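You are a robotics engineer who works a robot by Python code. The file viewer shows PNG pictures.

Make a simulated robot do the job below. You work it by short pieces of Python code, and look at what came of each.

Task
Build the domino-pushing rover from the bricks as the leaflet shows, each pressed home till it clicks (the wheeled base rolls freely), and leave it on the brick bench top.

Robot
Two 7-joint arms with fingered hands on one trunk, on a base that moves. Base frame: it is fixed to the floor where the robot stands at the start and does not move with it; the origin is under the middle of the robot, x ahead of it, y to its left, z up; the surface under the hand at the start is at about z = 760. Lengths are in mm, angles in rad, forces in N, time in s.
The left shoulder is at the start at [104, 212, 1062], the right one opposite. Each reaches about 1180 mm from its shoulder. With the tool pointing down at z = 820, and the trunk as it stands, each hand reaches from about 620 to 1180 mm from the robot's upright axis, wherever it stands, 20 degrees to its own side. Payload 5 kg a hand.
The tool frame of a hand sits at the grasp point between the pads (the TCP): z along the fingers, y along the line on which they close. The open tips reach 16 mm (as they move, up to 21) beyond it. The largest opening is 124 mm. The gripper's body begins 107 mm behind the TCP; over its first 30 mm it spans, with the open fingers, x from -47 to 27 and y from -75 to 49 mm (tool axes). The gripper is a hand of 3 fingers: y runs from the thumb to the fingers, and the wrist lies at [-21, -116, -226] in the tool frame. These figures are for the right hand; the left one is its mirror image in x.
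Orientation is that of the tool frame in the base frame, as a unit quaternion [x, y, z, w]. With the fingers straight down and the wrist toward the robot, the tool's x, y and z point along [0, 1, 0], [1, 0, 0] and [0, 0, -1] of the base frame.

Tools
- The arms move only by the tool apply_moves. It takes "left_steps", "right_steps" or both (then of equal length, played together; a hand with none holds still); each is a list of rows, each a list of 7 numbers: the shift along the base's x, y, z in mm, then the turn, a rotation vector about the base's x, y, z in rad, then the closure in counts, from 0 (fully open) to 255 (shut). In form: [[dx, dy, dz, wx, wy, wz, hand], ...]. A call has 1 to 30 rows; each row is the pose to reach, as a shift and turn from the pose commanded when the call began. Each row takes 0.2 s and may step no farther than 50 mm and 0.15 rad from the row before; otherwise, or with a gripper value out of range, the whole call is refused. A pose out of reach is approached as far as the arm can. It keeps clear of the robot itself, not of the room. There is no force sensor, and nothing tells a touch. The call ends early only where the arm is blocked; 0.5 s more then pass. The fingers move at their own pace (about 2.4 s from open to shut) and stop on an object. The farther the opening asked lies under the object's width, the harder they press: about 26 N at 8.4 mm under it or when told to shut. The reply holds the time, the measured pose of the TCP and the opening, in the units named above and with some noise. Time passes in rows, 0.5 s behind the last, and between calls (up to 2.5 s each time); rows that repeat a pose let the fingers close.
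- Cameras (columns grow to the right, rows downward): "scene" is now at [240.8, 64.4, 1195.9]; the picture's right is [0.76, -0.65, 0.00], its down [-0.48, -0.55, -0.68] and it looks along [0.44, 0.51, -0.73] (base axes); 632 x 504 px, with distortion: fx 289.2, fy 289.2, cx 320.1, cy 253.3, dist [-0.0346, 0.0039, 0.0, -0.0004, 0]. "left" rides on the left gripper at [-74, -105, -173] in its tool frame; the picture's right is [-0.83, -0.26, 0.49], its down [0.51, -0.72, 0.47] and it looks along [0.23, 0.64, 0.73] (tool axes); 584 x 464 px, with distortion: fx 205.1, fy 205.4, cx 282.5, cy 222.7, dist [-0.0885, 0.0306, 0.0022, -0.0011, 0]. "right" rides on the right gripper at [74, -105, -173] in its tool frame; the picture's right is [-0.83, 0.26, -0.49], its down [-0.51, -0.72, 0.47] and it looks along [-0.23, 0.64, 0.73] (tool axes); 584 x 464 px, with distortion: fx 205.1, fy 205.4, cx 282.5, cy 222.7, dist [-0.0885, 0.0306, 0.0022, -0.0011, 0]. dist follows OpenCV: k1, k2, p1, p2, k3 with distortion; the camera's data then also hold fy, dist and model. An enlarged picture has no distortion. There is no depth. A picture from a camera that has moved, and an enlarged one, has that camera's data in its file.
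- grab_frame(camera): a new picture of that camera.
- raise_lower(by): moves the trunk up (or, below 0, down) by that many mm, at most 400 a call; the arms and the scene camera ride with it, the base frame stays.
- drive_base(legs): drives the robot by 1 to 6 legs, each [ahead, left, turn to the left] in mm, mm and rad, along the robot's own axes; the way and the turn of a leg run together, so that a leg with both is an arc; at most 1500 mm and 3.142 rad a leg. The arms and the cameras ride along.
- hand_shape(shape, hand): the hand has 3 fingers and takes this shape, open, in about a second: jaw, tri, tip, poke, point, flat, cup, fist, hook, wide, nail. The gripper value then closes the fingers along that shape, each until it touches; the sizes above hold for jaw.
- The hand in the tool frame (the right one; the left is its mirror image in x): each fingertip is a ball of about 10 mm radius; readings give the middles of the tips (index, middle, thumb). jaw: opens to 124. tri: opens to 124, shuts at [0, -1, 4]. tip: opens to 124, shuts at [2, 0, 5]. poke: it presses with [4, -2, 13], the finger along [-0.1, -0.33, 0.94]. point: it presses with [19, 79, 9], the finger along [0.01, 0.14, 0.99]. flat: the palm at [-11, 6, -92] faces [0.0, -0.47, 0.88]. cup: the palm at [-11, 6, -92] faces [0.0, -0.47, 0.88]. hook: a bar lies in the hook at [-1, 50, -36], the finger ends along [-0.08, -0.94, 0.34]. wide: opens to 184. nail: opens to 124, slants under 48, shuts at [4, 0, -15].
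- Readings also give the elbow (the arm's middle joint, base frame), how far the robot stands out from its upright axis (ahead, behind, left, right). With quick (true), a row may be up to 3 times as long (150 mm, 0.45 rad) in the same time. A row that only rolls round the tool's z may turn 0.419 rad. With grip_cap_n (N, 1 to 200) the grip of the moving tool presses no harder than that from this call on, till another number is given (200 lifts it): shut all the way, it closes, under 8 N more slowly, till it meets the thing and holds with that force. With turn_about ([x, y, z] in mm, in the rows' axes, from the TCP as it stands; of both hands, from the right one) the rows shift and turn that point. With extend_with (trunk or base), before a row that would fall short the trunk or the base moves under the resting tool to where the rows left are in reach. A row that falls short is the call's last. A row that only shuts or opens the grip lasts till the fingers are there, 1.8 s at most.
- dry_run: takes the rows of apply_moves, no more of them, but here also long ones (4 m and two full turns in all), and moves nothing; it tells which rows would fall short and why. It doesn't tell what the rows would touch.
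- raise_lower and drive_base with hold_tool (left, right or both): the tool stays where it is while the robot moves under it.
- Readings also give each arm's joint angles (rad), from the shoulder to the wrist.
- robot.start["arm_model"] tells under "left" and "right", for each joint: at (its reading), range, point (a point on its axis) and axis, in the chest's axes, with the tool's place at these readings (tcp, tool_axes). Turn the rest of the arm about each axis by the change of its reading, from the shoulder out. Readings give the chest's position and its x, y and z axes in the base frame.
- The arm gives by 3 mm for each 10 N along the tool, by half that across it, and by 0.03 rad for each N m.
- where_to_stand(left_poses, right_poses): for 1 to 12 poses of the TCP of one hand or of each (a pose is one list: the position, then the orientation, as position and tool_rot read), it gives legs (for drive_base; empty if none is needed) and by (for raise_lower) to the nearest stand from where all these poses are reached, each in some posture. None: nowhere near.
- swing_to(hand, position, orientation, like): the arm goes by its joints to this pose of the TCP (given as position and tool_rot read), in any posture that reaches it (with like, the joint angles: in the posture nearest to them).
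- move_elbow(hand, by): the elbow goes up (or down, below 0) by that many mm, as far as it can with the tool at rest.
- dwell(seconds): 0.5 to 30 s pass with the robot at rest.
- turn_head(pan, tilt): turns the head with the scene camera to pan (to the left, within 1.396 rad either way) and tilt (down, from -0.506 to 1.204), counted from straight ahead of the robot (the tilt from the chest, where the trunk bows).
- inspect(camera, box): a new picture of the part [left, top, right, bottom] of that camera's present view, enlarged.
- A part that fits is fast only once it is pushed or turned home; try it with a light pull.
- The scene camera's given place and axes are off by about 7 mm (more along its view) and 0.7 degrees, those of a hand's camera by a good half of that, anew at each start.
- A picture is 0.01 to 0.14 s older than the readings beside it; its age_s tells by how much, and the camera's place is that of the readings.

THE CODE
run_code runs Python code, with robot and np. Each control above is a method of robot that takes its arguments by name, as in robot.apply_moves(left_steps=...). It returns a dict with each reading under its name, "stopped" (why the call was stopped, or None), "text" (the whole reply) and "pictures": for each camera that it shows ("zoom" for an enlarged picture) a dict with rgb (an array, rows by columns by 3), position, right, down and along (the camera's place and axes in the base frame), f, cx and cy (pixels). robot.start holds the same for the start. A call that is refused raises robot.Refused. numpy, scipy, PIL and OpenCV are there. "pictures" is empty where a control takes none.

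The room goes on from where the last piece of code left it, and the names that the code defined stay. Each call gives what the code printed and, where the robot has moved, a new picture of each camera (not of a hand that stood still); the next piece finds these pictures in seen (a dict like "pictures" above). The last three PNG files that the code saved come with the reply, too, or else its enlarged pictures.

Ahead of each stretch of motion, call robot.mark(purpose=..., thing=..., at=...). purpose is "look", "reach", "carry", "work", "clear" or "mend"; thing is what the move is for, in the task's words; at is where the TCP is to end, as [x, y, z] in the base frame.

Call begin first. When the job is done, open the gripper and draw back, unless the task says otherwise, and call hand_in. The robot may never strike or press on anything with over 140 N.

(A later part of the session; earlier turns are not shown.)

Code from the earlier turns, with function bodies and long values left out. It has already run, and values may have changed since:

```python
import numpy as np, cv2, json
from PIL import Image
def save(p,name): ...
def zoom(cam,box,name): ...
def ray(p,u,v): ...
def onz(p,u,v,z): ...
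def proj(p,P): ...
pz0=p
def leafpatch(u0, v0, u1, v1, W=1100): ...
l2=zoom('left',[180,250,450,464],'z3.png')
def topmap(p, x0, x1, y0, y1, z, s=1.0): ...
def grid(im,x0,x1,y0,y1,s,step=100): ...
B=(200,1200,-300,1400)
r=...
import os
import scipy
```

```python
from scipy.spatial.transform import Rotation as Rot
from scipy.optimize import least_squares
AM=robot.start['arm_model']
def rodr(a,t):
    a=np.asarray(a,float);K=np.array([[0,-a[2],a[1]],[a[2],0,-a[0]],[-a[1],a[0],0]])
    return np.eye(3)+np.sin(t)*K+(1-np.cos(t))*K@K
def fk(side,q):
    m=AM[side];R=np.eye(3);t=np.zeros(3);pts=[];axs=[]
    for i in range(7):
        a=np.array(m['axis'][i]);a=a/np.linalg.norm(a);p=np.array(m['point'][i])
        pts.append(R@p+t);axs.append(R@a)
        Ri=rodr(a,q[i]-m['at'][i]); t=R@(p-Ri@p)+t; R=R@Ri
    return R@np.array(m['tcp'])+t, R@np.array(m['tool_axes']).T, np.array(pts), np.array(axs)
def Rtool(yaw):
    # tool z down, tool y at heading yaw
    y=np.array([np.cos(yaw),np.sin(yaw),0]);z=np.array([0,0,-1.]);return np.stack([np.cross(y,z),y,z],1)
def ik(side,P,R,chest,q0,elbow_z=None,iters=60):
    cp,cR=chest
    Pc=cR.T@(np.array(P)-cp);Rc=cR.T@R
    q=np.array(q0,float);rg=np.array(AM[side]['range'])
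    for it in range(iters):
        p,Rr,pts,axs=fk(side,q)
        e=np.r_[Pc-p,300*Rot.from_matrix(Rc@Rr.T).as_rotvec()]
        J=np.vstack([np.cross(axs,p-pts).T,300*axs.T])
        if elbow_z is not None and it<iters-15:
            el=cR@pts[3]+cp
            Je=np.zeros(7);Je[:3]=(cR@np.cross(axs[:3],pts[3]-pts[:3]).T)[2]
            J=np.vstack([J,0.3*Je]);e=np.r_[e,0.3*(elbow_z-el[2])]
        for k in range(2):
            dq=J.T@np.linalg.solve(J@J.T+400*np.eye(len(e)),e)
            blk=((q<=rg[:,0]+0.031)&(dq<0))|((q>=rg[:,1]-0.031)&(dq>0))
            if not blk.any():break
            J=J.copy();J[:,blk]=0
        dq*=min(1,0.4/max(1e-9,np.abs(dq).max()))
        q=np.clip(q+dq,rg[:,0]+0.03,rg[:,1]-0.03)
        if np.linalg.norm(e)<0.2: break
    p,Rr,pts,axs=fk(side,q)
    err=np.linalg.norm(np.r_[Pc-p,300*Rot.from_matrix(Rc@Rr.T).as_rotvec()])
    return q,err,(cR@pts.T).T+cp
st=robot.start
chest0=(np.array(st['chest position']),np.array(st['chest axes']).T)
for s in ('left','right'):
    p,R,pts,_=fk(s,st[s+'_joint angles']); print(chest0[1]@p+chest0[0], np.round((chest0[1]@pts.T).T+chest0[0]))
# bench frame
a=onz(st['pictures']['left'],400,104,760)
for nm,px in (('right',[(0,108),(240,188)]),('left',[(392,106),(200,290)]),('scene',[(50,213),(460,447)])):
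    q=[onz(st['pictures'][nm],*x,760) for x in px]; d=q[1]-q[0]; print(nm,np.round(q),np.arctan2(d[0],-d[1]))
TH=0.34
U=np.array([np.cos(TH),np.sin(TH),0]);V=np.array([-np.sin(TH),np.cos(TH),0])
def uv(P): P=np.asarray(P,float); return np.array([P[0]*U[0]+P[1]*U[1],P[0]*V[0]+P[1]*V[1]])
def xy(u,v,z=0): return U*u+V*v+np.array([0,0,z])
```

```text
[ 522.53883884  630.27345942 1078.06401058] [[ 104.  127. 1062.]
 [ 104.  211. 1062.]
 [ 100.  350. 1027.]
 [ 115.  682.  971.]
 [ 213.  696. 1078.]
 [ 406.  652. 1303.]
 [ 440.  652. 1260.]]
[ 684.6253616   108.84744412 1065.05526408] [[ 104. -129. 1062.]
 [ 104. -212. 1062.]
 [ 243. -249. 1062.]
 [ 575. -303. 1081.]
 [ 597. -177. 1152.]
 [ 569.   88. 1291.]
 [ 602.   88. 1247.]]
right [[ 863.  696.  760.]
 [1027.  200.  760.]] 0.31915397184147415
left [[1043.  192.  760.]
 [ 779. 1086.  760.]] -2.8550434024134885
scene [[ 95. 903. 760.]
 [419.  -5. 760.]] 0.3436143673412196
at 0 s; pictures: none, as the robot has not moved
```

```python
lib=r'''
import numpy as np, cv2
from scipy.spatial.transform import Rotation as Rot
from scipy.optimize import least_squares
from scipy.ndimage import map_coordinates
from PIL import Image
DIM=dict(P=16.0,gap=0.15,sr=4.8,si=3.1,sh=3.6,lip=3.6,rr=7.7,Hb=29.0,wr=14.2,wy0=33.8,wy1=46.7,wx=49.2,slab=9.6)
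def T4(R=None,t=(0,0,0)):
    T=np.eye(4)
    if R is not None:T[:3,:3]=R
    T[:3,3]=t;return T
def Tz(x,y,z,yaw=0): return T4(Rot.from_rotvec([0,0,yaw]).as_matrix(),(x,y,z))
def Tv(v): return T4(Rot.from_rotvec(v[3:6]).as_matrix(),v[:3])
def app(T,P): return np.asarray(P,float)@T[:3,:3].T+T[:3,3]
def yawof(T): return np.arctan2(T[1,0],T[0,0])
def inv(T): return np.linalg.inv(T)
def prism(prof,y0,y1):
    # prof: ccw polygon in (x,z)
    pl=[((0,-1,0),-y0),((0,1,0),y1)];ed=[]
    for k in range(len(prof)):
        a=np.array(prof[k],float);b=np.array(prof[(k+1)%len(prof)],float);d=b-a;n=np.array([d[1],-d[0]]);n/=np.linalg.norm(n)
        pl.append(((n[0],0,n[1]),n@a))
        ed+=[((a[0],y0,a[1]),(a[0],y1,a[1])),((a[0],y0,a[1]),(b[0],y0,b[1])),((a[0],y1,a[1]),(b[0],y1,b[1]))]
    return (np.array([p[0] for p in pl],float),np.array([p[1] for p in pl],float)),[(np.array(a,float),np.array(b,float)) for a,b in ed]
def mk(kind,nx=1,ny=1,h=19.2):
    D=DIM;P=D['P'];a=nx*P/2-D['gap'];b=ny*P/2-D['gap']
    m=dict(kind=kind,nx=nx,ny=ny,h=h,polys=[],edges=[],cyls=[],circ=[])
    st=[((i-(nx-1)/2)*P,(j-(ny-1)/2)*P) for i in range(nx) for j in range(ny)]
    Z=np.array([0,0,1.]);Y=np.array([0,1.,0])
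    if kind in('brick','tile'):
        p,e=prism([(-a,0),(a,0),(a,h),(-a,h)],-b,b);m['polys'].append(p);m['edges']+=e
        if kind=='tile':st=[]
    elif kind=='slope':
        p,e=prism([(-a,0),(a,0),(a,D['lip']),(0,h),(-a,h)],-b,b);m['polys'].append(p);m['edges']+=e
        st=[s for s in st if s[0]<0]
    elif kind=='round':
        m['cyls'].append((np.zeros(3),Z,D['rr'],h,True));m['circ']+=[(np.zeros(3),Z,D['rr']),(Z*h,Z,D['rr'])]
    elif kind=='base':
        # origin at the middle of the top face
        h=0;m['h']=0
        p,e=prism([(-a,-D['slab']),(a,-D['slab']),(a,0),(-a,0)],-b,b);m['polys'].append(p);m['edges']+=[x for x in e if x[0][2]==0 or x[1][2]==0]
        for x in(-D['wx'],0,D['wx']):
            for s in(-1,1):
                m['cyls'].append((np.array([x,s*D['wy0'],D['wr']-D['Hb']]),s*Y,D['wr'],D['wy1']-D['wy0'],False))
    for x,y in st:
        c=np.array([x,y,h]);m['cyls'].append((c,Z,D['sr'],D['sh'],True))
        m['circ']+=[(c,Z,D['sr']),(c+Z*D['sh'],Z,D['sr']),(c+Z*D['sh'],Z,D['si'])]
    m['studs']=st
    return m
def samples(m,camo,step=1.2):
    Ps=[];Ts=[];Ks=[]
    for a,b in m['edges']:
        L=np.linalg.norm(b-a);n=max(2,int((L-1.5)/step*1.5));s=np.linspace(0.75,L-0.75,n)/L
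        Ps.append(a+s[:,None]*(b-a));Ts.append(np.tile((b-a)/L,(n,1)));Ks.append(np.zeros(n))
    for c,ax,r in m['circ']:
        n=max(12,int(2*np.pi*r/step/1.5));t=np.arange(n)*2*np.pi/n
        e1=np.array([1.,0,0]);e2=np.cross(ax,e1)
        Ps.append(c+r*(np.cos(t)[:,None]*e1+np.sin(t)[:,None]*e2));Ts.append(-np.sin(t)[:,None]*e1+np.cos(t)[:,None]*e2)
        Ks.append(np.full(n,1 if r>DIM['si']+0.1 else 2))
    for c,ax,r,h,sil in m['cyls']:
        if not sil:continue
        d=camo-c;d=d-ax*(d@ax);L=np.linalg.norm(d)
        if L<r*1.5:continue
        d/=L;s=np.cross(ax,d);n=max(2,int(h/step));k=r/L
        for sg in(-1,1):
            Ps.append(c+r*(sg*s*np.sqrt(1-k*k)+d*k)+np.linspace(0.7,h-0.7,n)[:,None]*ax);Ts.append(np.tile(ax,(n,1)));Ks.append(np.full(n,3))
    return np.vstack(Ps),np.vstack(Ts),np.concatenate(Ks)
def occl(m,P,o,eps=0.12):
    d=o-P;d=d/np.linalg.norm(d,axis=1)[:,None];hit=np.zeros(len(P),bool)
    for N,dd in m['polys']:
        num=(dd-eps)-P@N.T;den=d@N.T;den=np.where(np.abs(den)<1e-9,1e-9,den);t=num/den
        t1=np.where(den>0,t,1e9).min(1);t0=np.where(den<0,t,-1e9).max(1)
        hit|=(t1>np.maximum(t0,0))
    for c,ax,r,h,_ in m['cyls']:
        q=P-c;qa=q@ax;da=d@ax;qp=q-qa[:,None]*ax;dp=d-da[:,None]*ax
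        A=(dp*dp).sum(1)+1e-12;B=(qp*dp).sum(1);C=(qp*qp).sum(1)-(r-eps)**2;disc=B*B-A*C
        ok=disc>0;sq=np.sqrt(np.maximum(disc,0));ta=(-B-sq)/A;tb=(-B+sq)/A
        da=np.where(np.abs(da)<1e-9,1e-9,da);u=(eps-qa)/da;w=(h-eps-qa)/da
        t0=np.maximum(np.maximum(ta,np.minimum(u,w)),0);t1=np.minimum(tb,np.maximum(u,w))
        hit|=ok&(t1>t0)
    return hit
def occl_caps(caps,P,o):
    hit=np.zeros(len(P),bool);d=o-P;L=np.linalg.norm(d,axis=1);d=d/L[:,None]
    for a,b,r in caps:
        for s in np.linspace(0,1,max(2,int(np.linalg.norm(b-a)/4))):
            c=a+s*(b-a);t=np.clip(((c-P)*d).sum(1),0,L);hit|=np.linalg.norm(P+d*t[:,None]-c,axis=1)<r
    return hit
CORR={'scene':np.zeros(6),'left':np.zeros(6),'right':np.zeros(6)}
def camT0(p):
    R=np.stack([p['right'],p['down'],p['along']],1);u,_,vt=np.linalg.svd(R);return T4(u@vt,p['position'])
def camT(p,corr=None):
    c=CORR[p['cam']] if corr is None else corr
    T=camT0(p)@Tv(c)
    if 'adj' in p and corr is None:T=p['adj']@T
    return T
def pj(p,Tc,P):
    c=(np.atleast_2d(P)-Tc[:3,3])@Tc[:3,:3];x=c[:,0]/c[:,2];y=c[:,1]/c[:,2]
    if p.get('dist') is not None:
        k1,k2,p1,p2,k3=p['dist']; r2=x*x+y*y; g=1+k1*r2+k2*r2**2+k3*r2**3
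        x,y=x*g+2*p1*x*y+p2*(r2+2*x*x),y*g+p1*(r2+2*y*y)+2*p2*x*y
    return np.stack([x*p['f']+p['cx'],y*p.get('fy',p['f'])+p['cy']],1)
def vis(p,m,T,others=(),caps=(),Tc=None,step=1.2):
    Tc=camT(p) if Tc is None else Tc
    o=Tc[:3,3];ol=app(inv(T),o);P,Tn,K=samples(m,ol,step);ok=~occl(m,P,ol)
    P,Tn,K=P[ok],Tn[ok],K[ok];W=app(T,P);q=pj(p,Tc,W);H,Wd=p['rgb'].shape[:2]
    ok=(q[:,0]>4)&(q[:,0]<Wd-5)&(q[:,1]>4)&(q[:,1]<H-5)
    P,Tn,K,W=P[ok],Tn[ok],K[ok],W[ok]
    for m2,T2 in others:
        if len(P)==0:break
        Ti=inv(T2);ok=~occl(m2,app(Ti,W),app(Ti,o),eps=0.05);P,Tn,K,W=P[ok],Tn[ok],K[ok],W[ok]
    if len(caps) and len(P):
        ok=~occl_caps(caps,W,o);P,Tn,K=P[ok],Tn[ok],K[ok]
    return P,Tn,K
def grads(p,sig):
    key='g%.1f'%sig
    if key not in p:
        im=np.sqrt(p['rgb'].astype(np.float32)+12)*16 if p.get('gam',True) else p['rgb'].astype(np.float32)
        im=cv2.GaussianBlur(im,(0,0),sig)
        p[key]=(cv2.Sobel(im,cv2.CV_32F,1,0,ksize=1)/2,cv2.Sobel(im,cv2.CV_32F,0,1,ksize=1)/2)
    return p[key]
def gsample(p,X,N,sig):
    gx,gy=grads(p,sig);sh=X.shape[:-1]
    mx=X[...,0].astype(np.float32).reshape(sh[0],-1);my=X[...,1].astype(np.float32).reshape(sh[0],-1)
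    a=cv2.remap(gx,mx,my,cv2.INTER_LINEAR);b=cv2.remap(gy,mx,my,cv2.INTER_LINEAR)
    gn=np.linalg.norm(a*N[:,None,0:1]+b*N[:,None,1:2],axis=2);gt=np.linalg.norm(-a*N[:,None,1:2]+b*N[:,None,0:1],axis=2)
    return np.maximum(gn-0.7*gt,0).reshape(sh)
def normals(p,Tc,T,P,Tn):
    q=pj(p,Tc,app(T,P));t=pj(p,Tc,app(T,P+0.1*Tn))-q;t/=np.linalg.norm(t,axis=1)[:,None]+1e-12
    return q,np.stack([-t[:,1],t[:,0]],1)
def scale(p,T,Tc=None):
    Tc=camT(p) if Tc is None else Tc
    return p['f']/max(1,(T[:3,3]-Tc[:3,3])@Tc[:3,2])
def match(p,m,T,rng=1.5,others=(),caps=(),Tc=None,kinds=(0,1,2,3)):
    Tc=camT(p) if Tc is None else Tc
    P,Tn,K=vis(p,m,T,others,caps,Tc);ok=np.isin(K,kinds);P,Tn,K=P[ok],Tn[ok],K[ok]
    if len(P)<5:return None
    q,N=normals(p,Tc,T,P,Tn);s=scale(p,T,Tc);L=max(2.0,rng*s);off=np.arange(-np.ceil(L)-1,np.ceil(L)+1.01,0.5)
    g=gsample(p,q[:,None]+off[None,:,None]*N[:,None],N,0.8)
    pk=(g[:,1:-1]>=g[:,:-2])&(g[:,1:-1]>g[:,2:])
    sc=np.where(pk,np.sqrt(g[:,1:-1])*np.exp(-0.5*(off[1:-1]/(0.7*L))**2),0);k=sc.argmax(1)+1;ii=np.arange(len(P))
    a,b,c=g[ii,k-1],g[ii,k],g[ii,k+1];d=off[k]+0.25*(a-c)/np.minimum(a-2*b+c,-1e-6)
    ok=(sc.max(1)>0)&(b>2.0)&(np.abs(d)<=L)
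    w=np.sqrt(np.clip(b/12,0,1))
    return dict(p=p,P=P[ok],X=(q+d[:,None]*N)[ok],N=N[ok],w=w[ok],K=K[ok],s=s,n=len(P))
def resid(c,T,Tc=None):
    Tc=camT(c['p']) if Tc is None else Tc
    return ((pj(c['p'],Tc,app(T,c['P']))-c['X'])*c['N']).sum(1)
def rob(r,c=1.0): return np.sign(r)*c*np.sqrt(np.log1p((r/c)**2))
def coarse(p,m,T,rng=10,dyaw=0.15,others=(),caps=(),nyaw=7):
    # shift in the plane and yaw, by the edges' score
    Tc=camT(p);best=(-1,T);s=scale(p,T);sig=round(min(3.0,max(0.8,0.45*s)),1)
    P,Tn,K=vis(p,m,T,others,caps,Tc,step=2.0)
    if len(P)>500:i=np.random.RandomState(0).permutation(len(P))[:500];P,Tn,K=P[i],Tn[i],K[i]
    if len(P)<5:return T,0
    wk=np.where(K==0,1.5,1.0)
    g1=np.arange(-rng,rng+.01,max(0.6,rng/18));G=np.stack(np.meshgrid(g1,g1),-1).reshape(-1,2)
    for a in(np.linspace(-dyaw,dyaw,nyaw) if dyaw>0 and m['kind']!='round' else [0]):
        T1=T@Tz(0,0,0,a);q,N=normals(p,Tc,T1,P,Tn);W=app(T1,P)
        jx=pj(p,Tc,W+[1,0,0])-q;jy=pj(p,Tc,W+[0,1,0])-q
        X=q[:,None]+G[None,:,0:1]*jx[:,None]+G[None,:,1:2]*jy[:,None]
        sc=(np.sqrt(np.minimum(gsample(p,X,N,sig),25))*wk[:,None]).mean(0);k=sc.argmax()
        if sc[k]>best[0]:best=(sc[k],T4(None,(G[k,0],G[k,1],0))@T1)
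    return best[1],best[0]
def dT(T,v):
    T2=T.copy();T2[:3,:3]=Rot.from_rotvec(v[3:6]).as_matrix()@T[:3,:3];T2[:3,3]=T[:3,3]+v[:3];return T2
def fit(ps,m,T,dof=(0,1,5),rngs=(1.5,1.0,0.7,0.5),others=(),caps=(),kinds=(0,1,2,3)):
    dof=[d for d in dof if not(m['kind']=='round' and d==5)]
    for rng in rngs:
        cs=[c for c in(match(p,m,T,rng,others,caps,kinds=kinds) for p in ps) if c is not None and len(c['P'])>3]
        if not cs:return T,[],9
        Tcs=[camT(c['p']) for c in cs]
        def f(x):
            v=np.zeros(6);v[dof]=x;v[3:]/=50;T1=dT(T,v)
            return np.concatenate([rob(resid(c,T1,Tc),max(0.7,0.25*rng*c['s']))*c['w'] for c,Tc in zip(cs,Tcs)]+[0.05*x])
        x=least_squares(f,np.zeros(len(dof)),diff_step=None,max_nfev=15).x;v=np.zeros(6);v[dof]=x;v[3:]/=50;T=dT(T,v)
    return T,cs,[(round(float(np.median(np.abs(resid(c,T)))/c['s']),2),round(len(c['P'])/c['n'],2)) for c in cs]
def overlay(p,objs,caps=(),up=2,gain=1.0):
    im=cv2.resize(np.clip(p['rgb']*gain,0,255).astype(np.uint8),None,fx=up,fy=up,interpolation=cv2.INTER_CUBIC);Tc=camT(p)
    for k,(m,T) in enumerate(objs):
        P,Tn,K=vis(p,m,T,[o for i,o in enumerate(objs) if i!=k],caps,Tc,step=1.0)
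        if len(P)==0:continue
        for x,y in pj(p,Tc,app(T,P)): cv2.circle(im,(int(round(((x+.5)*up-.5)*8)),int(round(((y+.5)*up-.5)*8))),6,(255,0,255) if k<len(objs)-1 else (255,255,0),-1,cv2.LINE_AA,3)
    return im
'''
open('bricklib.py','w').write(lib); exec(lib)
def look(cam,P,half=60,maxz=6.0,base=None):
    # enlarged picture round the point P (no motion)
    p=base if base is not None else dict(robot.grab_frame(camera=cam)['pictures'][cam],cam=cam)
    Tc=camT(p);H,W=p['rgb'].shape[:2];P=np.array(P,float)
    pts=P+half*np.array([Tc[:3,0],-Tc[:3,0],0.8*Tc[:3,1],-0.8*Tc[:3,1]]);q=pj(p,Tc,pts);c=pj(p,Tc,P)[0]
    w=max(np.ptp(q[:,0]),np.ptp(q[:,1])*W/H,W/maxz);h=w*H/W;w=min(w,W);h=min(h,H)
    x0=np.clip(c[0]-w/2,0,W-w);y0=np.clip(c[1]-h/2,0,H-h)
    z=robot.inspect(camera=cam,box=[int(round(x0)),int(round(y0)),int(round(x0+w)),int(round(y0+h))])['pictures']['zoom']
    return dict(z,cam=cam)
def show(ims,name,cols=2):
    h=max(i.shape[0] for i in ims);w=max(i.shape[1] for i in ims);rows=(len(ims)+cols-1)//cols
    o=np.zeros((rows*h,min(cols,len(ims))*w,3),np.uint8)
    for k,i in enumerate(ims):o[k//cols*h:k//cols*h+i.shape[0],k%cols*w:k%cols*w+i.shape[1]]=i
    Image.fromarray(o).save(name)
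def models():
    return dict(base=mk('base',8,4),gbA=mk('brick',2,4),gbB=mk('brick',2,4),red=mk('brick',6,2,6.4),gp1=mk('brick',2,4,6.4),kp=mk('brick',2,4,6.4),
     w4A=mk('brick',4,4,6.4),w4B=mk('brick',4,4,6.4),kA=mk('brick',2,2),kB=mk('brick',2,2),teal=mk('brick',2,4),gs=mk('slope',2,4),grey=mk('brick',2,2),wp=mk('brick',2,4,6.4),
     rr=mk('round'),tile=mk('tile',2,2,6.4),gp2=mk('brick',2,4,6.4),ws=mk('slope',2,2),oA=mk('round'),oB=mk('round'))
M=models()
d=np.radians
ims=[]
for n,T in (('red',Tz(268,645,760,d(125))),('teal',Tz(383,622,760,d(-20))),('base',Tz(478,805,789,d(105))),('gp1',Tz(358,915,760,d(-45)))):
    p=look('scene',T[:3,3]);T,s=coarse(p,M[n],T,20,0.25,nyaw=11);T,cs,e=fit([p],M[n],T);print(n,np.round(T[:3,3],1),np.degrees(yawof(T)),e)
    T2,cs,e=fit([p],M[n],T,dof=(0,1,2,5),rngs=(1,1,.7,.5));print('   ',np.round(T2[:3,3],1),np.degrees(yawof(T2)),e)
    ims.append(overlay(p,[(M[n],T2)]))
show(ims[:2],'o1.png');show(ims[2:],'o2.png')
```

```text
red [268.2 639.6 760. ] 124.71180388455265 [(0.3, 0.68)]
    [268.7 663.6 741.9] 124.70916006442775 [(0.19, 0.95)]
teal [381.6 614.7 760. ] -19.361852393416335 [(0.32, 0.71)]
    [388.8 642.8 738.4] -21.242716038477486 [(0.13, 0.95)]
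base [478.  802.8 789. ] 107.42968004217377 [(0.4, 0.71)]
    [486.9 830.3 773.1] 107.75609236844032 [(0.2, 0.96)]
gp1 [353.8 910.4 760. ] -41.28582717601724 [(0.32, 0.74)]
    [360.  957.4 735.3] -41.77684432296518 [(0.21, 0.98)]
at 0 s; pictures: none, as the robot has not moved
```

View /workdir/runs/start0/o1.png

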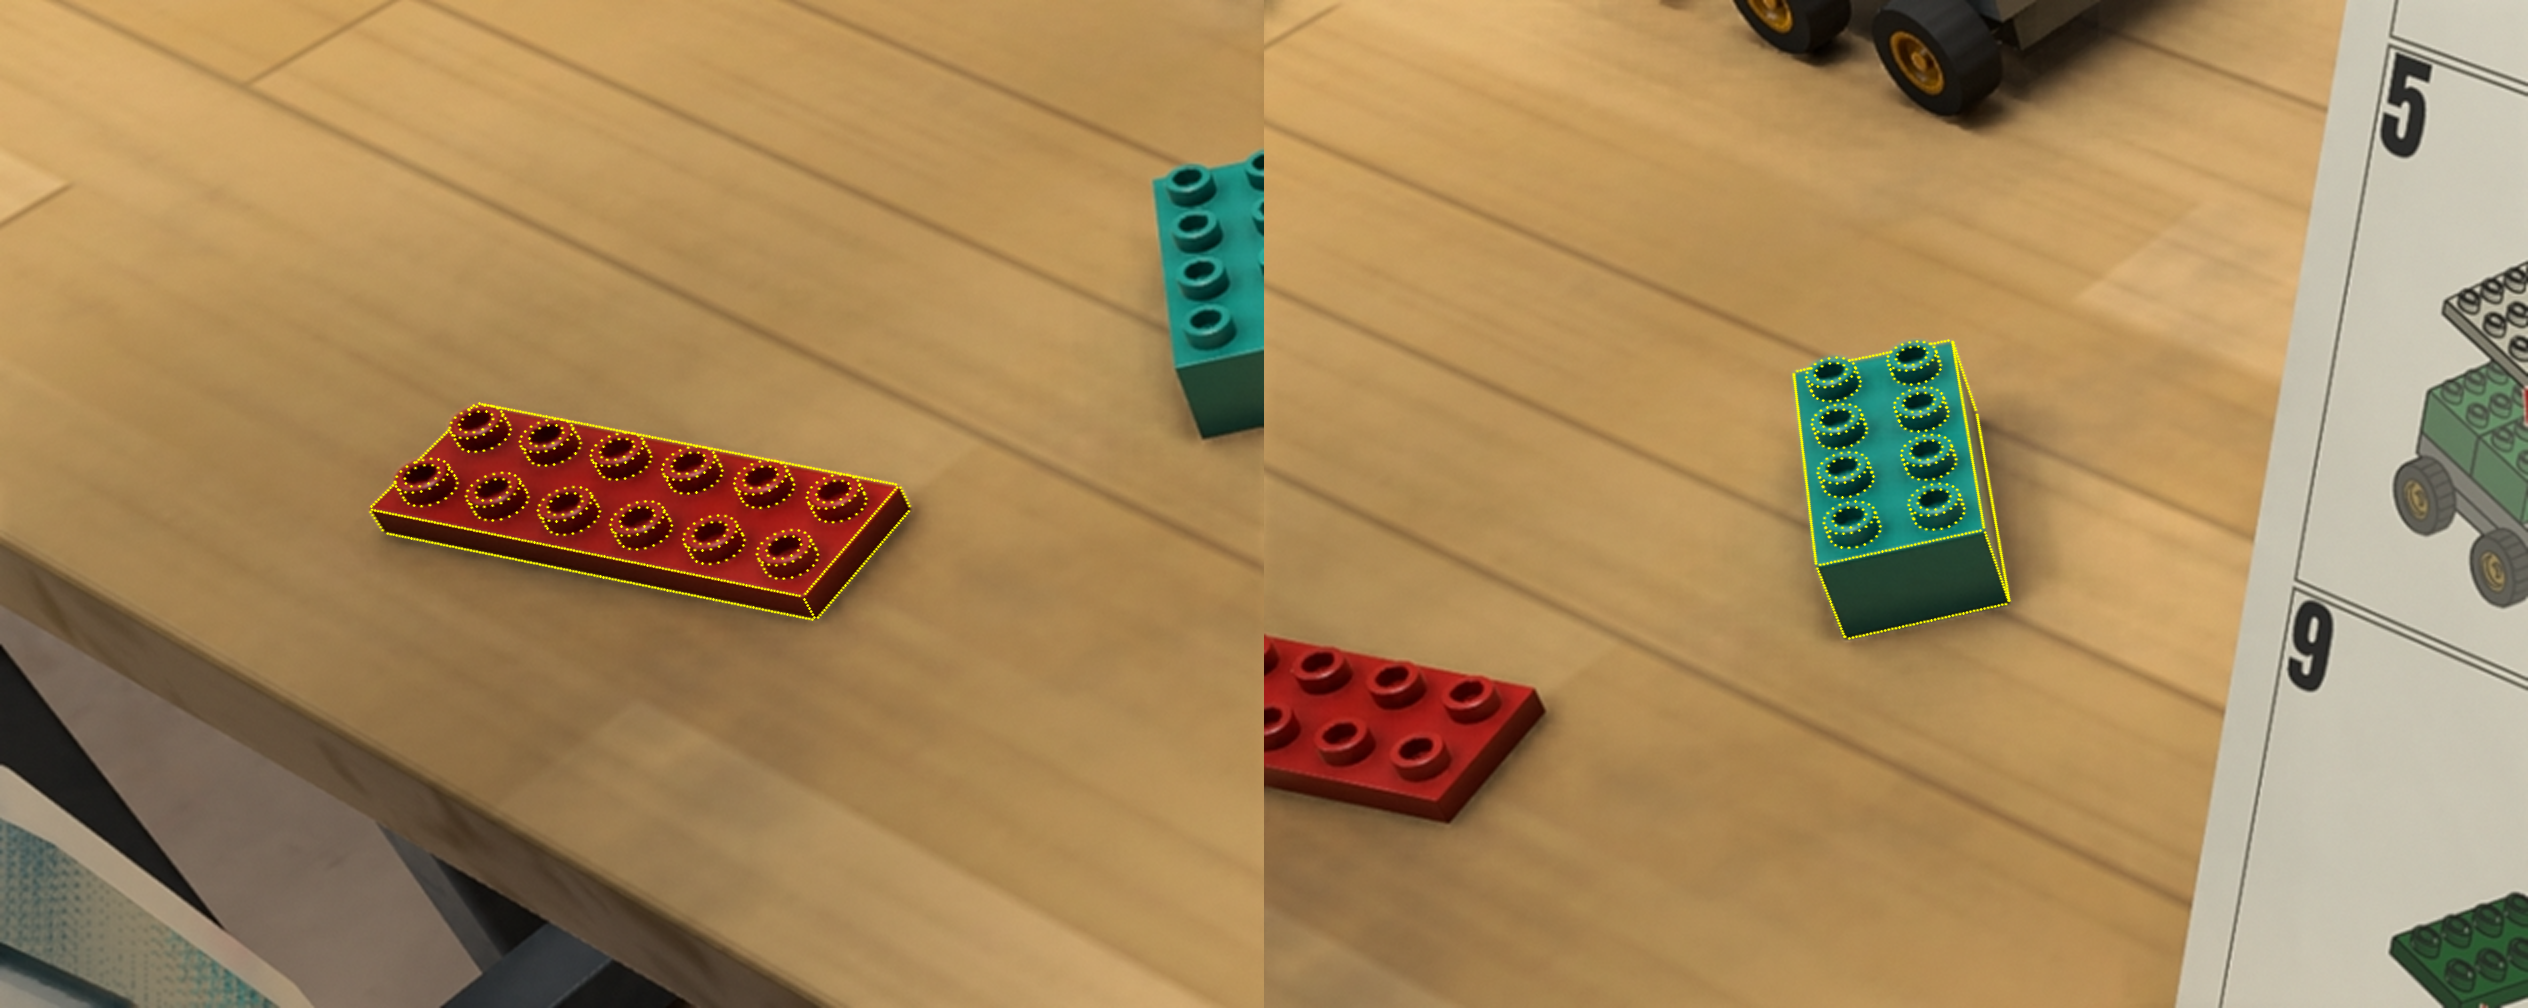

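View /workdir/runs/start0/o2.png

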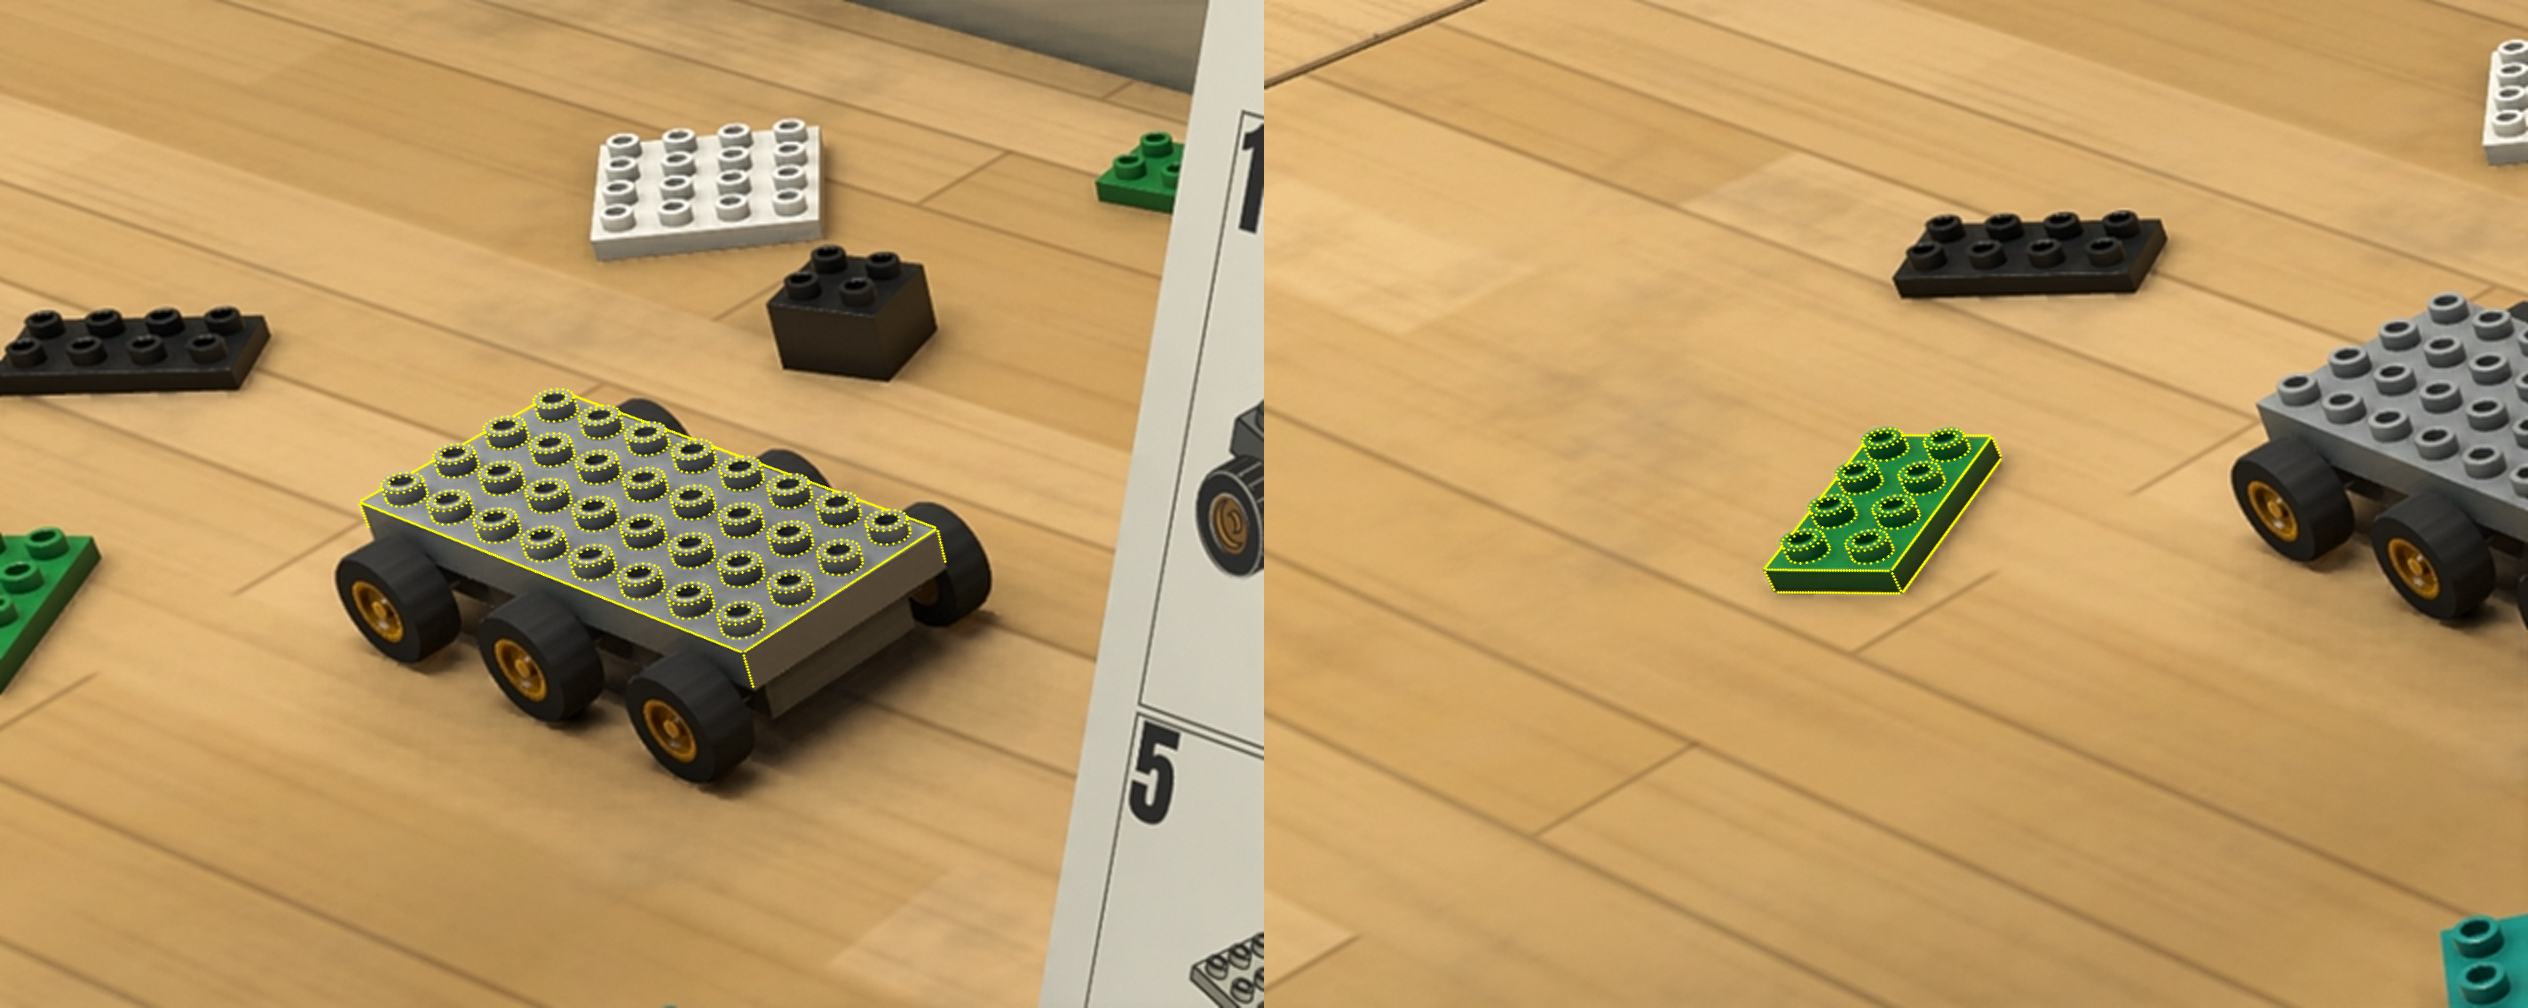

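```python
init=dict(left=dict(gbA=(805,574,25-90),gbB=(886,394,20-90),kB=(880,478,45),oA=(778,484,0),oB=(948,265,0),grey=(722,460,20),ws=(792,392,-90),w4B=(693,366,35),rr=(713,272,0),tile=(640,531,0),gs=(720,642,62+90),teal=(385,630,-20),gp1=(362,938,-45),kp=(442,1046,55),w4A=(610,1038,60)),
 right=dict(gbA=(802,586,25-90),gbB=(885,406,20-90),kB=(878,490,45),oA=(778,494,0),oB=(948,278,0),grey=(724,470,20),ws=(792,403,-90),w4B=(695,374,35),rr=(716,283,0)),
 scene=dict(red=(268,640,125),teal=(382,615,-21),gp1=(354,910,-41),kp=(425,1010,55),w4A=(585,1005,60),kA=(578,895,40)))
views0={}
thumbs=[]
for cam in init:
    base=dict(robot.grab_frame(camera=cam)['pictures'][cam],cam=cam)
    for n,(x,y,a) in init[cam].items():
        T=Tz(x,y,760,d(a));p=look(cam,T[:3,3],50,base=base)
        T,s=coarse(p,M[n],T,12,0.3,nyaw=13);T,cs,e=fit([p],M[n],T);T2,cs,e=fit([p],M[n],T,dof=(0,1,2,5),rngs=(1.5,1,1,.7,.5))
        print(cam,n,np.round(T[:3,3],1),np.round(T2[:3,3],1),round(np.degrees(yawof(T2)),1),e)
        views0[cam,n]=(p,T2,T)
        im=overlay(p,[(M[n],T2)],up=1);c=pj(p,camT(p),T2[:3,3]+[0,0,8])[0].astype(int);r=int(scale(p,T2)*42)
        im=cv2.copyMakeBorder(im,400,400,400,400,0)[c[1]+400-r:c[1]+400+r,c[0]+400-r:c[0]+400+r];thumbs.append(cv2.resize(im,(220,220),interpolation=cv2.INTER_AREA))
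show(thumbs,'o1.png',6)
```

```text
left gbA [800.1 574.9 760. ] [800.9 574.9 758.9] -63.6 [(0.1, 0.99)]
left gbB [879.9 395.5 760. ] [881.4 394.9 758.4] -63.1 [(0.15, 0.97)]
left kB [874.2 479.8 760. ] [876.9 479.3 757.2] 56.9 [(0.13, 0.97)]
left oA [773.8 485.5 760. ] [777.1 484.9 755.5] 0.0 [(0.13, 0.98)]
left oB [945.8 266.3 760. ] [956.2 260.6 750.4] 0.0 [(0.22, 0.99)]
left grey [720. 460. 760.] [721.4 459.5 757.8] 25.2 [(0.09, 0.94)]
left ws [787.6 390.9 760. ] [786.9 391.2 760.9] -82.0 [(0.12, 0.78)]
left w4B [689.5 365.5 760. ] [688.9 366.  761.2] 34.6 [(0.13, 0.94)]
left rr [711.9 272.9 760. ] [713.8 271.1 756.9] 0.0 [(0.12, 0.99)]
left tile [638.  530.7 760. ] [639.5 530.5 756.7] 8.3 [(0.09, 1.0)]
left gs [719.3 640.3 760. ] [721.2 640.7 756.7] 152.2 [(0.08, 0.49)]
left teal [387.4 630.9 760. ] [387.3 631.3 757.1] -22.0 [(0.17, 0.98)]
left gp1 [362.5 939.3 760. ] [362.3 940.8 758. ] -42.1 [(0.14, 0.97)]
left kp [ 441.6 1046.9  760. ] [ 441.7 1048.9  758. ] 51.8 [(0.16, 0.97)]
left w4A [ 608.4 1035.2  760. ] [ 608.1 1034.6  760.6] 61.3 [(0.16, 0.87)]
right gbA [802.6 581.4 760. ] [805.1 586.  754.6] -63.3 [(0.16, 0.97)]
right gbB [881.9 402.8 760. ] [886.5 406.1 752.9] -62.8 [(0.17, 0.95)]
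right kB [876.  486.8 760. ] [880.5 491.6 752.9] 57.2 [(0.15, 0.99)]
right oA [777.  492.2 760. ] [779.9 496.8 753.1] 0.0 [(0.18, 0.99)]
right oB [946.5 275.3 760. ] [956.4 277.8 747.4] 0.0 [(0.21, 0.97)]
right grey [723.8 466.8 760. ] [725.5 470.3 754.2] 25.4 [(0.11, 0.97)]
right ws [790.9 397.7 760. ] [792.1 399.1 757.1] -81.3 [(0.12, 0.83)]
right w4B [693.9 372.6 760. ] [694.6 373.7 757.1] 34.9 [(0.13, 0.93)]
right rr [716.4 280.5 760. ] [717.5 281.3 756.3] 0.0 [(0.11, 1.0)]
scene red [268.2 639.5 760. ] [268.6 663.7 741.8] 124.7 [(0.19, 0.96)]
scene teal [381.  615.4 760. ] [388.7 642.8 738.5] -21.2 [(0.14, 0.96)]
scene gp1 [353.9 910.3 760. ] [360.  957.2 735.4] -41.7 [(0.21, 0.97)]
scene kp [ 428.2 1010.3  760. ] [ 437.6 1061.6  737. ] 52.4 [(0.31, 0.95)]
scene w4A [587.6 999.3 760. ] [ 594.2 1019.3  750.7] 61.8 [(0.31, 0.83)]
scene kA [575.6 894.2 760. ] [597.4 948.3 732.2] 35.8 [(0.21, 0.94)]
at 0 s; pictures: o1.png
```

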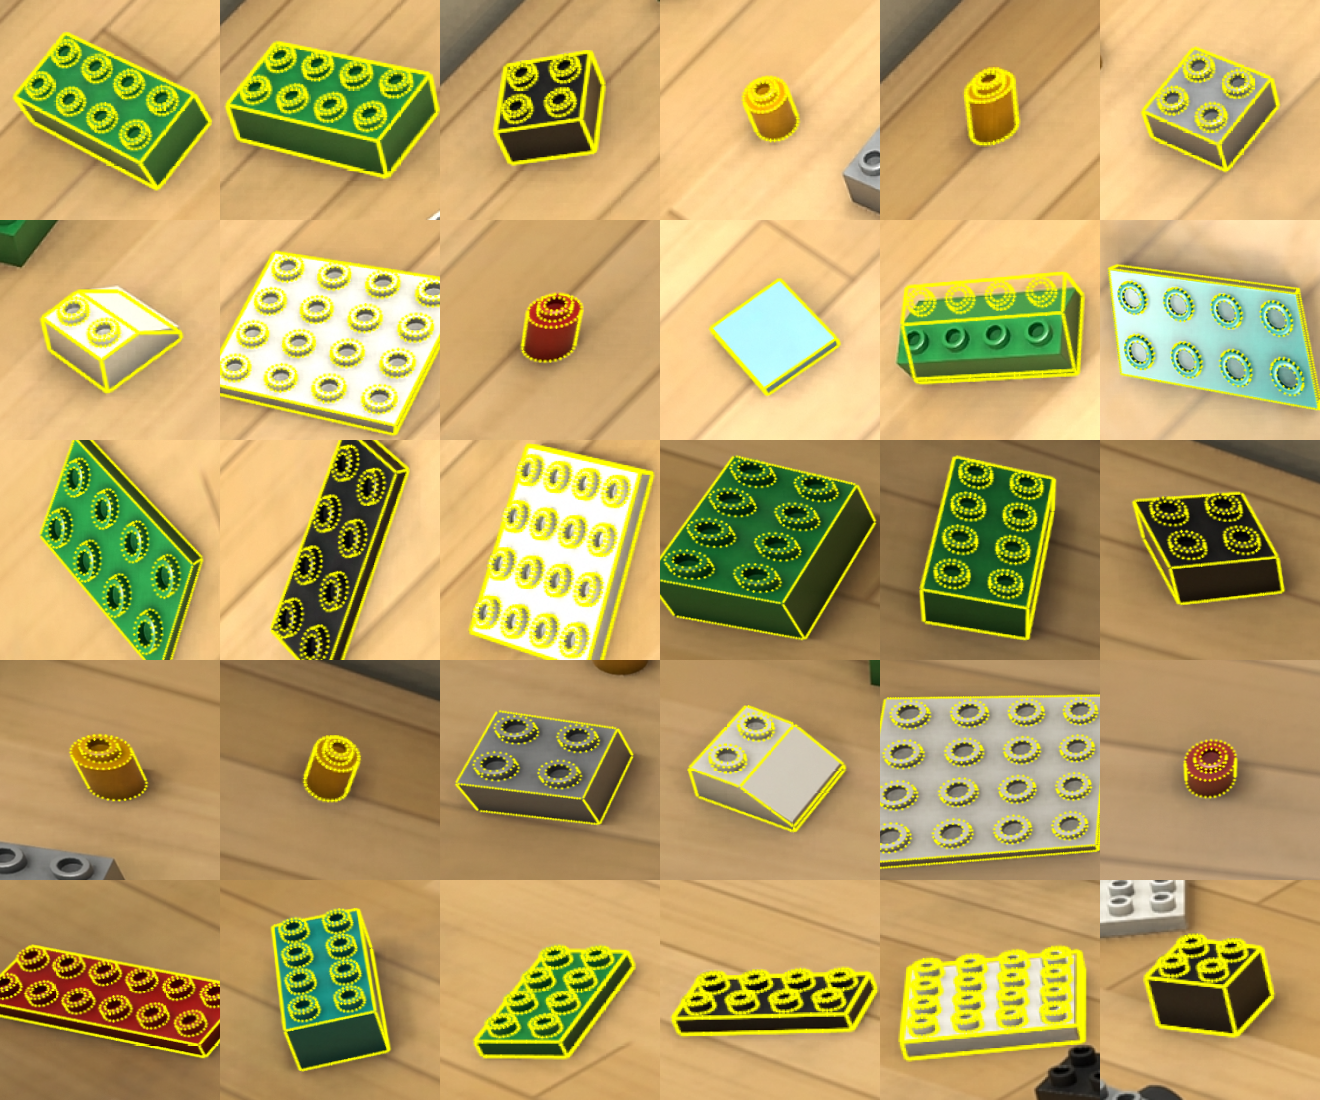

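```python
p,_,T=views0['left','gs'];T=T@Tz(0,0,0,np.pi);T,s=coarse(p,M['gs'],T,6,0.1);T,cs,e=fit([p],M['gs'],T);T2,cs,e=fit([p],M['gs'],T,dof=(0,1,2,5));print(e);views0['left','gs']=(p,T2,T)
OBS=[]  # dict(name, c, shot)
def addobs(name,p,m,T,shot,others=(),caps=()):
    T1,cs,e=fit([p],m,T,dof=(0,1,2,5),rngs=(1,.7,.5),others=others,caps=caps)
    if not cs: return
    c=cs[0];n=len(c['P']);i=np.random.RandomState(1).permutation(n)[:160]
    c2=dict(p={k:v for k,v in p.items() if not k.startswith('g') and k not in('rgb','adj')},P=c['P'][i],X=c['X'][i],N=c['N'][i],w=c['w'][i],s=c['s'],T0=camT0(p))
    OBS.append(dict(name=name,c=c2,shot=shot,cam=p['cam'],round=m['kind']=='round'))
POSE={}
for (cam,n),(p,T2,T) in views0.items():
    addobs(n,p,M[n],T2,(cam,0)); 
    if n not in POSE: POSE[n]=T.copy()
ZT=760.0
ADJ={}
from scipy.sparse import lil_matrix
def BA(verbose=True,zsig=1.5):
    global ZT
    names=sorted({o['name'] for o in OBS});shots=sorted({o['shot'] for o in OBS});cams=['scene','left','right']
    ni={n:20+3*k for k,n in enumerate(names)};si={s:20+3*len(names)+6*k for k,s in enumerate(shots)}
    x0=np.zeros(20+3*len(names)+6*len(shots));SC=np.array([1,1,1,300,300,300.])
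    for k,c in enumerate(cams):x0[6*k:6*k+6]=CORR[c]*SC
    x0[18]=ZT;x0[19]=DIM['Hb']
    for n in names:x0[ni[n]:ni[n]+3]=[POSE[n][0,3],POSE[n][1,3],yawof(POSE[n])*30]
    sig=np.r_[[6,6,12,.012*300,.012*300,.012*300],[3,3,5,.007*300,.007*300,.007*300],[3,3,5,.007*300,.007*300,.007*300]]
    ssig=np.array([.3,.3,.3,.001*300,.001*300,.001*300])
    def pose(x,n):
        a=x[ni[n]:ni[n]+3];return Tz(a[0],a[1],x[18]+(x[19] if n.startswith('base') else 0),a[2]/30)
    def ores(x,o):
        k=cams.index(o['cam']);Tc=o['c']['T0']@Tv(x[6*k:6*k+6]/SC)@Tv(x[si[o['shot']]:si[o['shot']]+6]/SC)
        return resid(o['c'],pose(x,o['name']),Tc)
    def of(x,o): return rob(ores(x,o),1.5)*o['c']['w']/3.0
    x=x0.copy();N=len(x)
    for it in range(12):
        H=np.zeros((N,N));g=np.zeros(N)
        for o in OBS:
            k=cams.index(o['cam']);idx=list(range(6*k,6*k+6))+[18,19]+list(range(ni[o['name']],ni[o['name']]+3))+list(range(si[o['shot']],si[o['shot']]+6))
            r=ores(x,o);J=np.zeros((len(r),len(idx)))
            for a,j in enumerate(idx):
                if o['round'] and j==ni[o['name']]+2: continue
                x2=x.copy();x2[j]+=0.01;J[:,a]=(ores(x2,o)-r)/0.01
            cc=max(1.5,1.5*np.median(np.abs(r)));w=o['c']['w']**2/9/(1+(r/cc)**2)
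            H[np.ix_(idx,idx)]+=J.T@(w[:,None]*J);g[idx]+=J.T@(w*r)
        pw=np.r_[1/sig**2,1/zsig**2,1/25,np.zeros(3*len(names)),np.tile(1/ssig**2,len(shots))];pm=np.zeros(N);pm[18]=760;pm[19]=32
        H+=np.diag(pw+1e-6);g+=pw*(x-pm);dx=-np.linalg.solve(H,g);x+=dx
        if np.abs(dx).max()<0.02:break
    sd=np.sqrt(np.diag(np.linalg.inv(H)))
    for k,c in enumerate(cams):CORR[c]=x[6*k:6*k+6]/SC
    ZT=x[18];DIM['Hb']=x[19]
    for n in names:POSE[n]=pose(x,n)
    for s in shots:ADJ[s]=x[si[s]:si[s]+6]/SC
    if verbose:
        for k,c in enumerate(cams):print(c,np.round(CORR[c][:3],2),np.round(CORR[c][3:],4),'sd',np.round(sd[6*k:6*k+6],1))
        print('ZT',round(ZT,2),round(sd[18],2),'Hb',round(x[19],2),round(sd[19],2))
        print('bad',[(o['name'],o['shot'],round(float(np.median(np.abs(ores(x,o)))/o['c']['s']),2)) for o in OBS if np.median(np.abs(ores(x,o)))/o['c']['s']>0.3])
        print('shots',{s:np.round(ADJ[s]*SC,1).tolist() for s in shots[-6:]})
BA()
def table():
    for n,T in POSE.items():print(n,np.round(T[:2,3],1),'uv',np.round(uv(T[:3,3])),'yaw',round(np.degrees(yawof(T)),1),'bench yaw',round(np.degrees(yawof(T)-TH),1))
p=look('scene',[490,830,790],80);T,s=coarse(p,M['base'],Tz(488,838,792,d(107.6)),14,0.02,nyaw=3);T,cs,e=fit([p],M['base'],T,dof=(0,1,2,5));print(T[:3,3],e);POSE['base']=T;addobs('base',p,M['base'],T,('scene',0))
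table()
# wall line and leaflet with the adjusted cameras
def rayc(p,u,v):
    Tc=camT(p);q=dict(p,position=Tc[:3,3],right=Tc[:3,0],down=Tc[:3,1],along=Tc[:3,2]);return ray(q,u,v)
def onzc(p,u,v,z):
    o,dd=rayc(p,u,v);return o+dd*(z-o[2])/dd[2]
pz=dict(pz0,cam='scene');ds=[rayc(pz,*c)[1] for c in [(88,22),(583,143),(410,485),(42,302)]];o=camT(pz)[:3,3]
w=np.linalg.svd(np.stack([ds[0],-ds[1],ds[2],-ds[3]],1))[2][-1];w*=np.sign(w[0]);Q=[a*k for a,k in zip(ds,w)];s=(760-o[2])/((Q[2][2]+Q[3][2])/2)
for q in Q: q=o+q*s;print('leaflet',np.round(uv(q)),round(q[2]))
B=(650,1150,50,900)
ims=[]
for cam in('left','right'):
    p=dict(robot.grab_frame(camera=cam)['pictures'][cam],cam=cam);z=look(cam,xy(1030,120,760),190,base=p);ims.append(z['rgb']);globals()['zw_'+cam]=z
show(ims,'o1.png')
```

```text
[(0.12, 0.82)]
scene [ -0.1   -3.35 -17.03] [0.0077 0.0064 0.0023] sd [2.8 1.9 2.8 0.5 1.  1. ]
left [-3.45 -0.86  2.17] [-0.0051 -0.0017 -0.0047] sd [2.1 2.1 2.2 0.8 0.8 1. ]
right [ 2.33  2.   -4.76] [ 0.0038  0.0062 -0.0038] sd [2.1 2.2 2.2 0.9 0.9 1. ]
ZT 758.92 1.33 Hb 32.0 5.0
bad [('kp', ('scene', 0), 0.3), ('w4A', ('scene', 0), 0.4)]
shots {('left', 0): [-0.0, -0.0, 0.0, -0.0, -0.0, -0.0], ('right', 0): [0.0, 0.0, -0.0, 0.0, 0.0, -0.0], ('scene', 0): [-0.0, -0.0, -0.0, 0.0, 0.0, 0.0]}
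[487.91879319 821.50794942 793.69869126] [(0.18, 0.98)]
gbA [802.3 580.3] uv [950. 279.] yaw -63.2 bench yaw -82.7
gbB [883.5 401.2] uv [967.  84.] yaw -62.6 bench yaw -82.1
kB [877.1 485.7] uv [989. 165.] yaw 57.3 bench yaw 37.8
oA [776.8 490.6] uv [896. 203.] yaw 0.0 bench yaw -19.5
oB [950.  272.5] uv [986. -60.] yaw 0.0 bench yaw -19.5
grey [723.1 464.7] uv [837. 197.] yaw 25.6 bench yaw 6.2
ws [791.2 395.8] uv [878. 109.] yaw -81.2 bench yaw -100.7
w4B [693.3 369.7] uv [777. 117.] yaw 35.0 bench yaw 15.6
rr [716.4 277.1] uv [768.  22.] yaw 0.0 bench yaw -19.5
tile [640.5 534.8] uv [782. 291.] yaw 8.6 bench yaw -10.8
gs [721.  645.3] uv [895. 368.] yaw -27.4 bench yaw -46.9
teal [388.6 633.7] uv [578. 468.] yaw -21.5 bench yaw -41.0
gp1 [361.6 942.8] uv [655. 768.] yaw -41.8 bench yaw -61.2
kp [ 440.1 1051.1] uv [765. 844.] yaw 52.2 bench yaw 32.7
w4A [ 607.2 1040.2] uv [919. 778.] yaw 61.6 bench yaw 42.1
red [269.6 658.7] uv [474. 531.] yaw 124.4 bench yaw 105.0
kA [595.2 929.3] uv [871. 678.] yaw 37.1 bench yaw 17.6
base [487.9 821.5] uv [734. 612.] yaw 107.4 bench yaw 87.9
leaflet [637. 319.] 1023
leaflet [ 634. -106.] 1022
leaflet [ 484. -105.] 760
leaflet [486. 320.] 760
at 0 s; pictures: o1.png
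```

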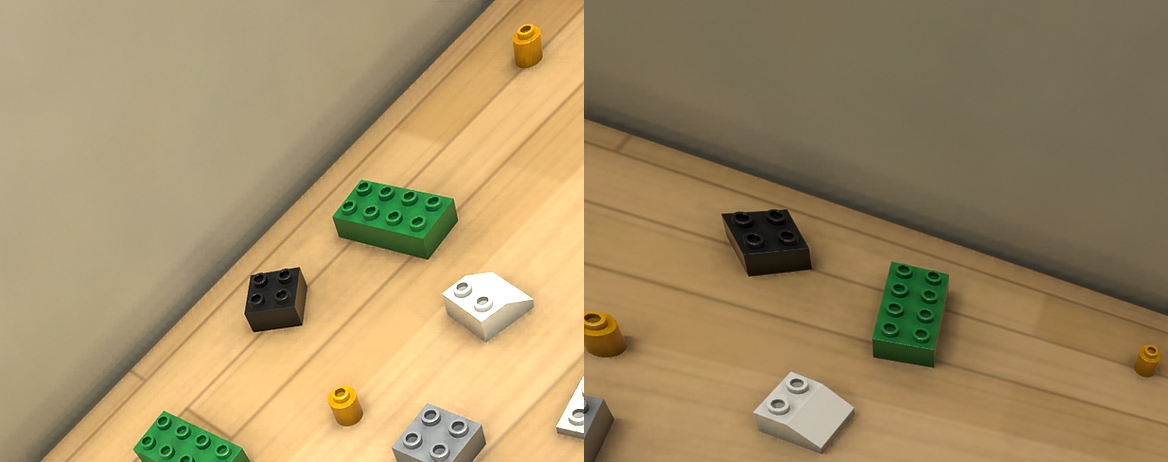

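```python
print([np.round(uv(onzc(zw_left,*q,759))) for q in ((40,462),(492,0))],[np.round(uv(onzc(zw_right,*q,759))) for q in ((0,118),(583,312))])
pl=dict(st['pictures']['left'],cam='left');ps=dict(st['pictures']['scene'],cam='scene')
print('stand foot',np.round(uv(onzc(dict(l2,cam='left'),458,71,759))),'front',np.round(uv(onzc(ps,460,447,759))),np.round(uv(onzc(ps,50,213,759))))
G=dict(gbA=(950,279,7),gbB=(967,84,8),red=(474,531,15),gp1=(655,768,29),kp=(765,844,-57),w4A=(919,778,-48),w4B=(777,117,-74),kA=(871,678,18),teal=(578,468,49),gs=(895,368,43),grey=(837,197,-84),wp=(931,510,50),kB=(989,165,-52),rr=(768,22,-80),tile=(782,291,-101),gp2=(967,660,25),ws=(878,109,-11),oA=(896,203,-50),oB=(986,-60,-50),rov=(734,612,-2))
def pose7(u,v,z,a): return list(xy(u,v,z))+list(Rot.from_matrix(Rtool(d(a)+TH)).as_quat())
for grp in (['gbA','gbB','rov'],['gbA','gbB','red','gp1','kp','w4A','w4B','teal','gs','tile','oB','rov'],['gbA','gbB','gp1','kp','w4A','w4B','rr','gs','tile','oB','rov'],['red','rov','teal']):
    r=robot.where_to_stand(left_poses=[pose7(G[n][0],G[n][1],770,G[n][2]) for n in grp]);print(grp,r['text'])
r=robot.dry_run(left_steps=[[100,-100,-100,0,0,0,0],[200,-300,-280,0,0,-1,0]]);print(r)
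```

```text
[array([1047.,  341.]), array([1046., -100.])] [array([1047.,  274.]), array([1048.,  -67.])]
stand foot [678. 315.] front [ 394. -154.] [397. 850.]
['gbA', 'gbB', 'rov'] legs: []
by: 0.0
['gbA', 'gbB', 'red', 'gp1', 'kp', 'w4A', 'w4B', 'teal', 'gs', 'tile', 'oB', 'rov'] legs: [[225.0, 300.0, 0.0]]
by: 300.0
['gbA', 'gbB', 'gp1', 'kp', 'w4A', 'w4B', 'rr', 'gs', 'tile', 'oB', 'rov'] legs: [[150.0, 225.0, 0.0]]
by: 0.0
['red', 'rov', 'teal'] legs: []
by: 0.0
{'stopped': None, 'text': 'every row is in reach\nleft fingertips at the last pose, as now bent (base frame): [[754.0, 266.0, 793.0], [775.0, 280.0, 792.0], [684.0, 391.0, 795.0]]', 'every row is in reach': '', 'left fingertips at the last pose, as now bent (base frame)': [[754.0, 266.0, 793.0], [775.0, 280.0, 792.0], [684.0, 391.0, 795.0]], 'pictures': {}}
at 0 s; pictures: scene
```

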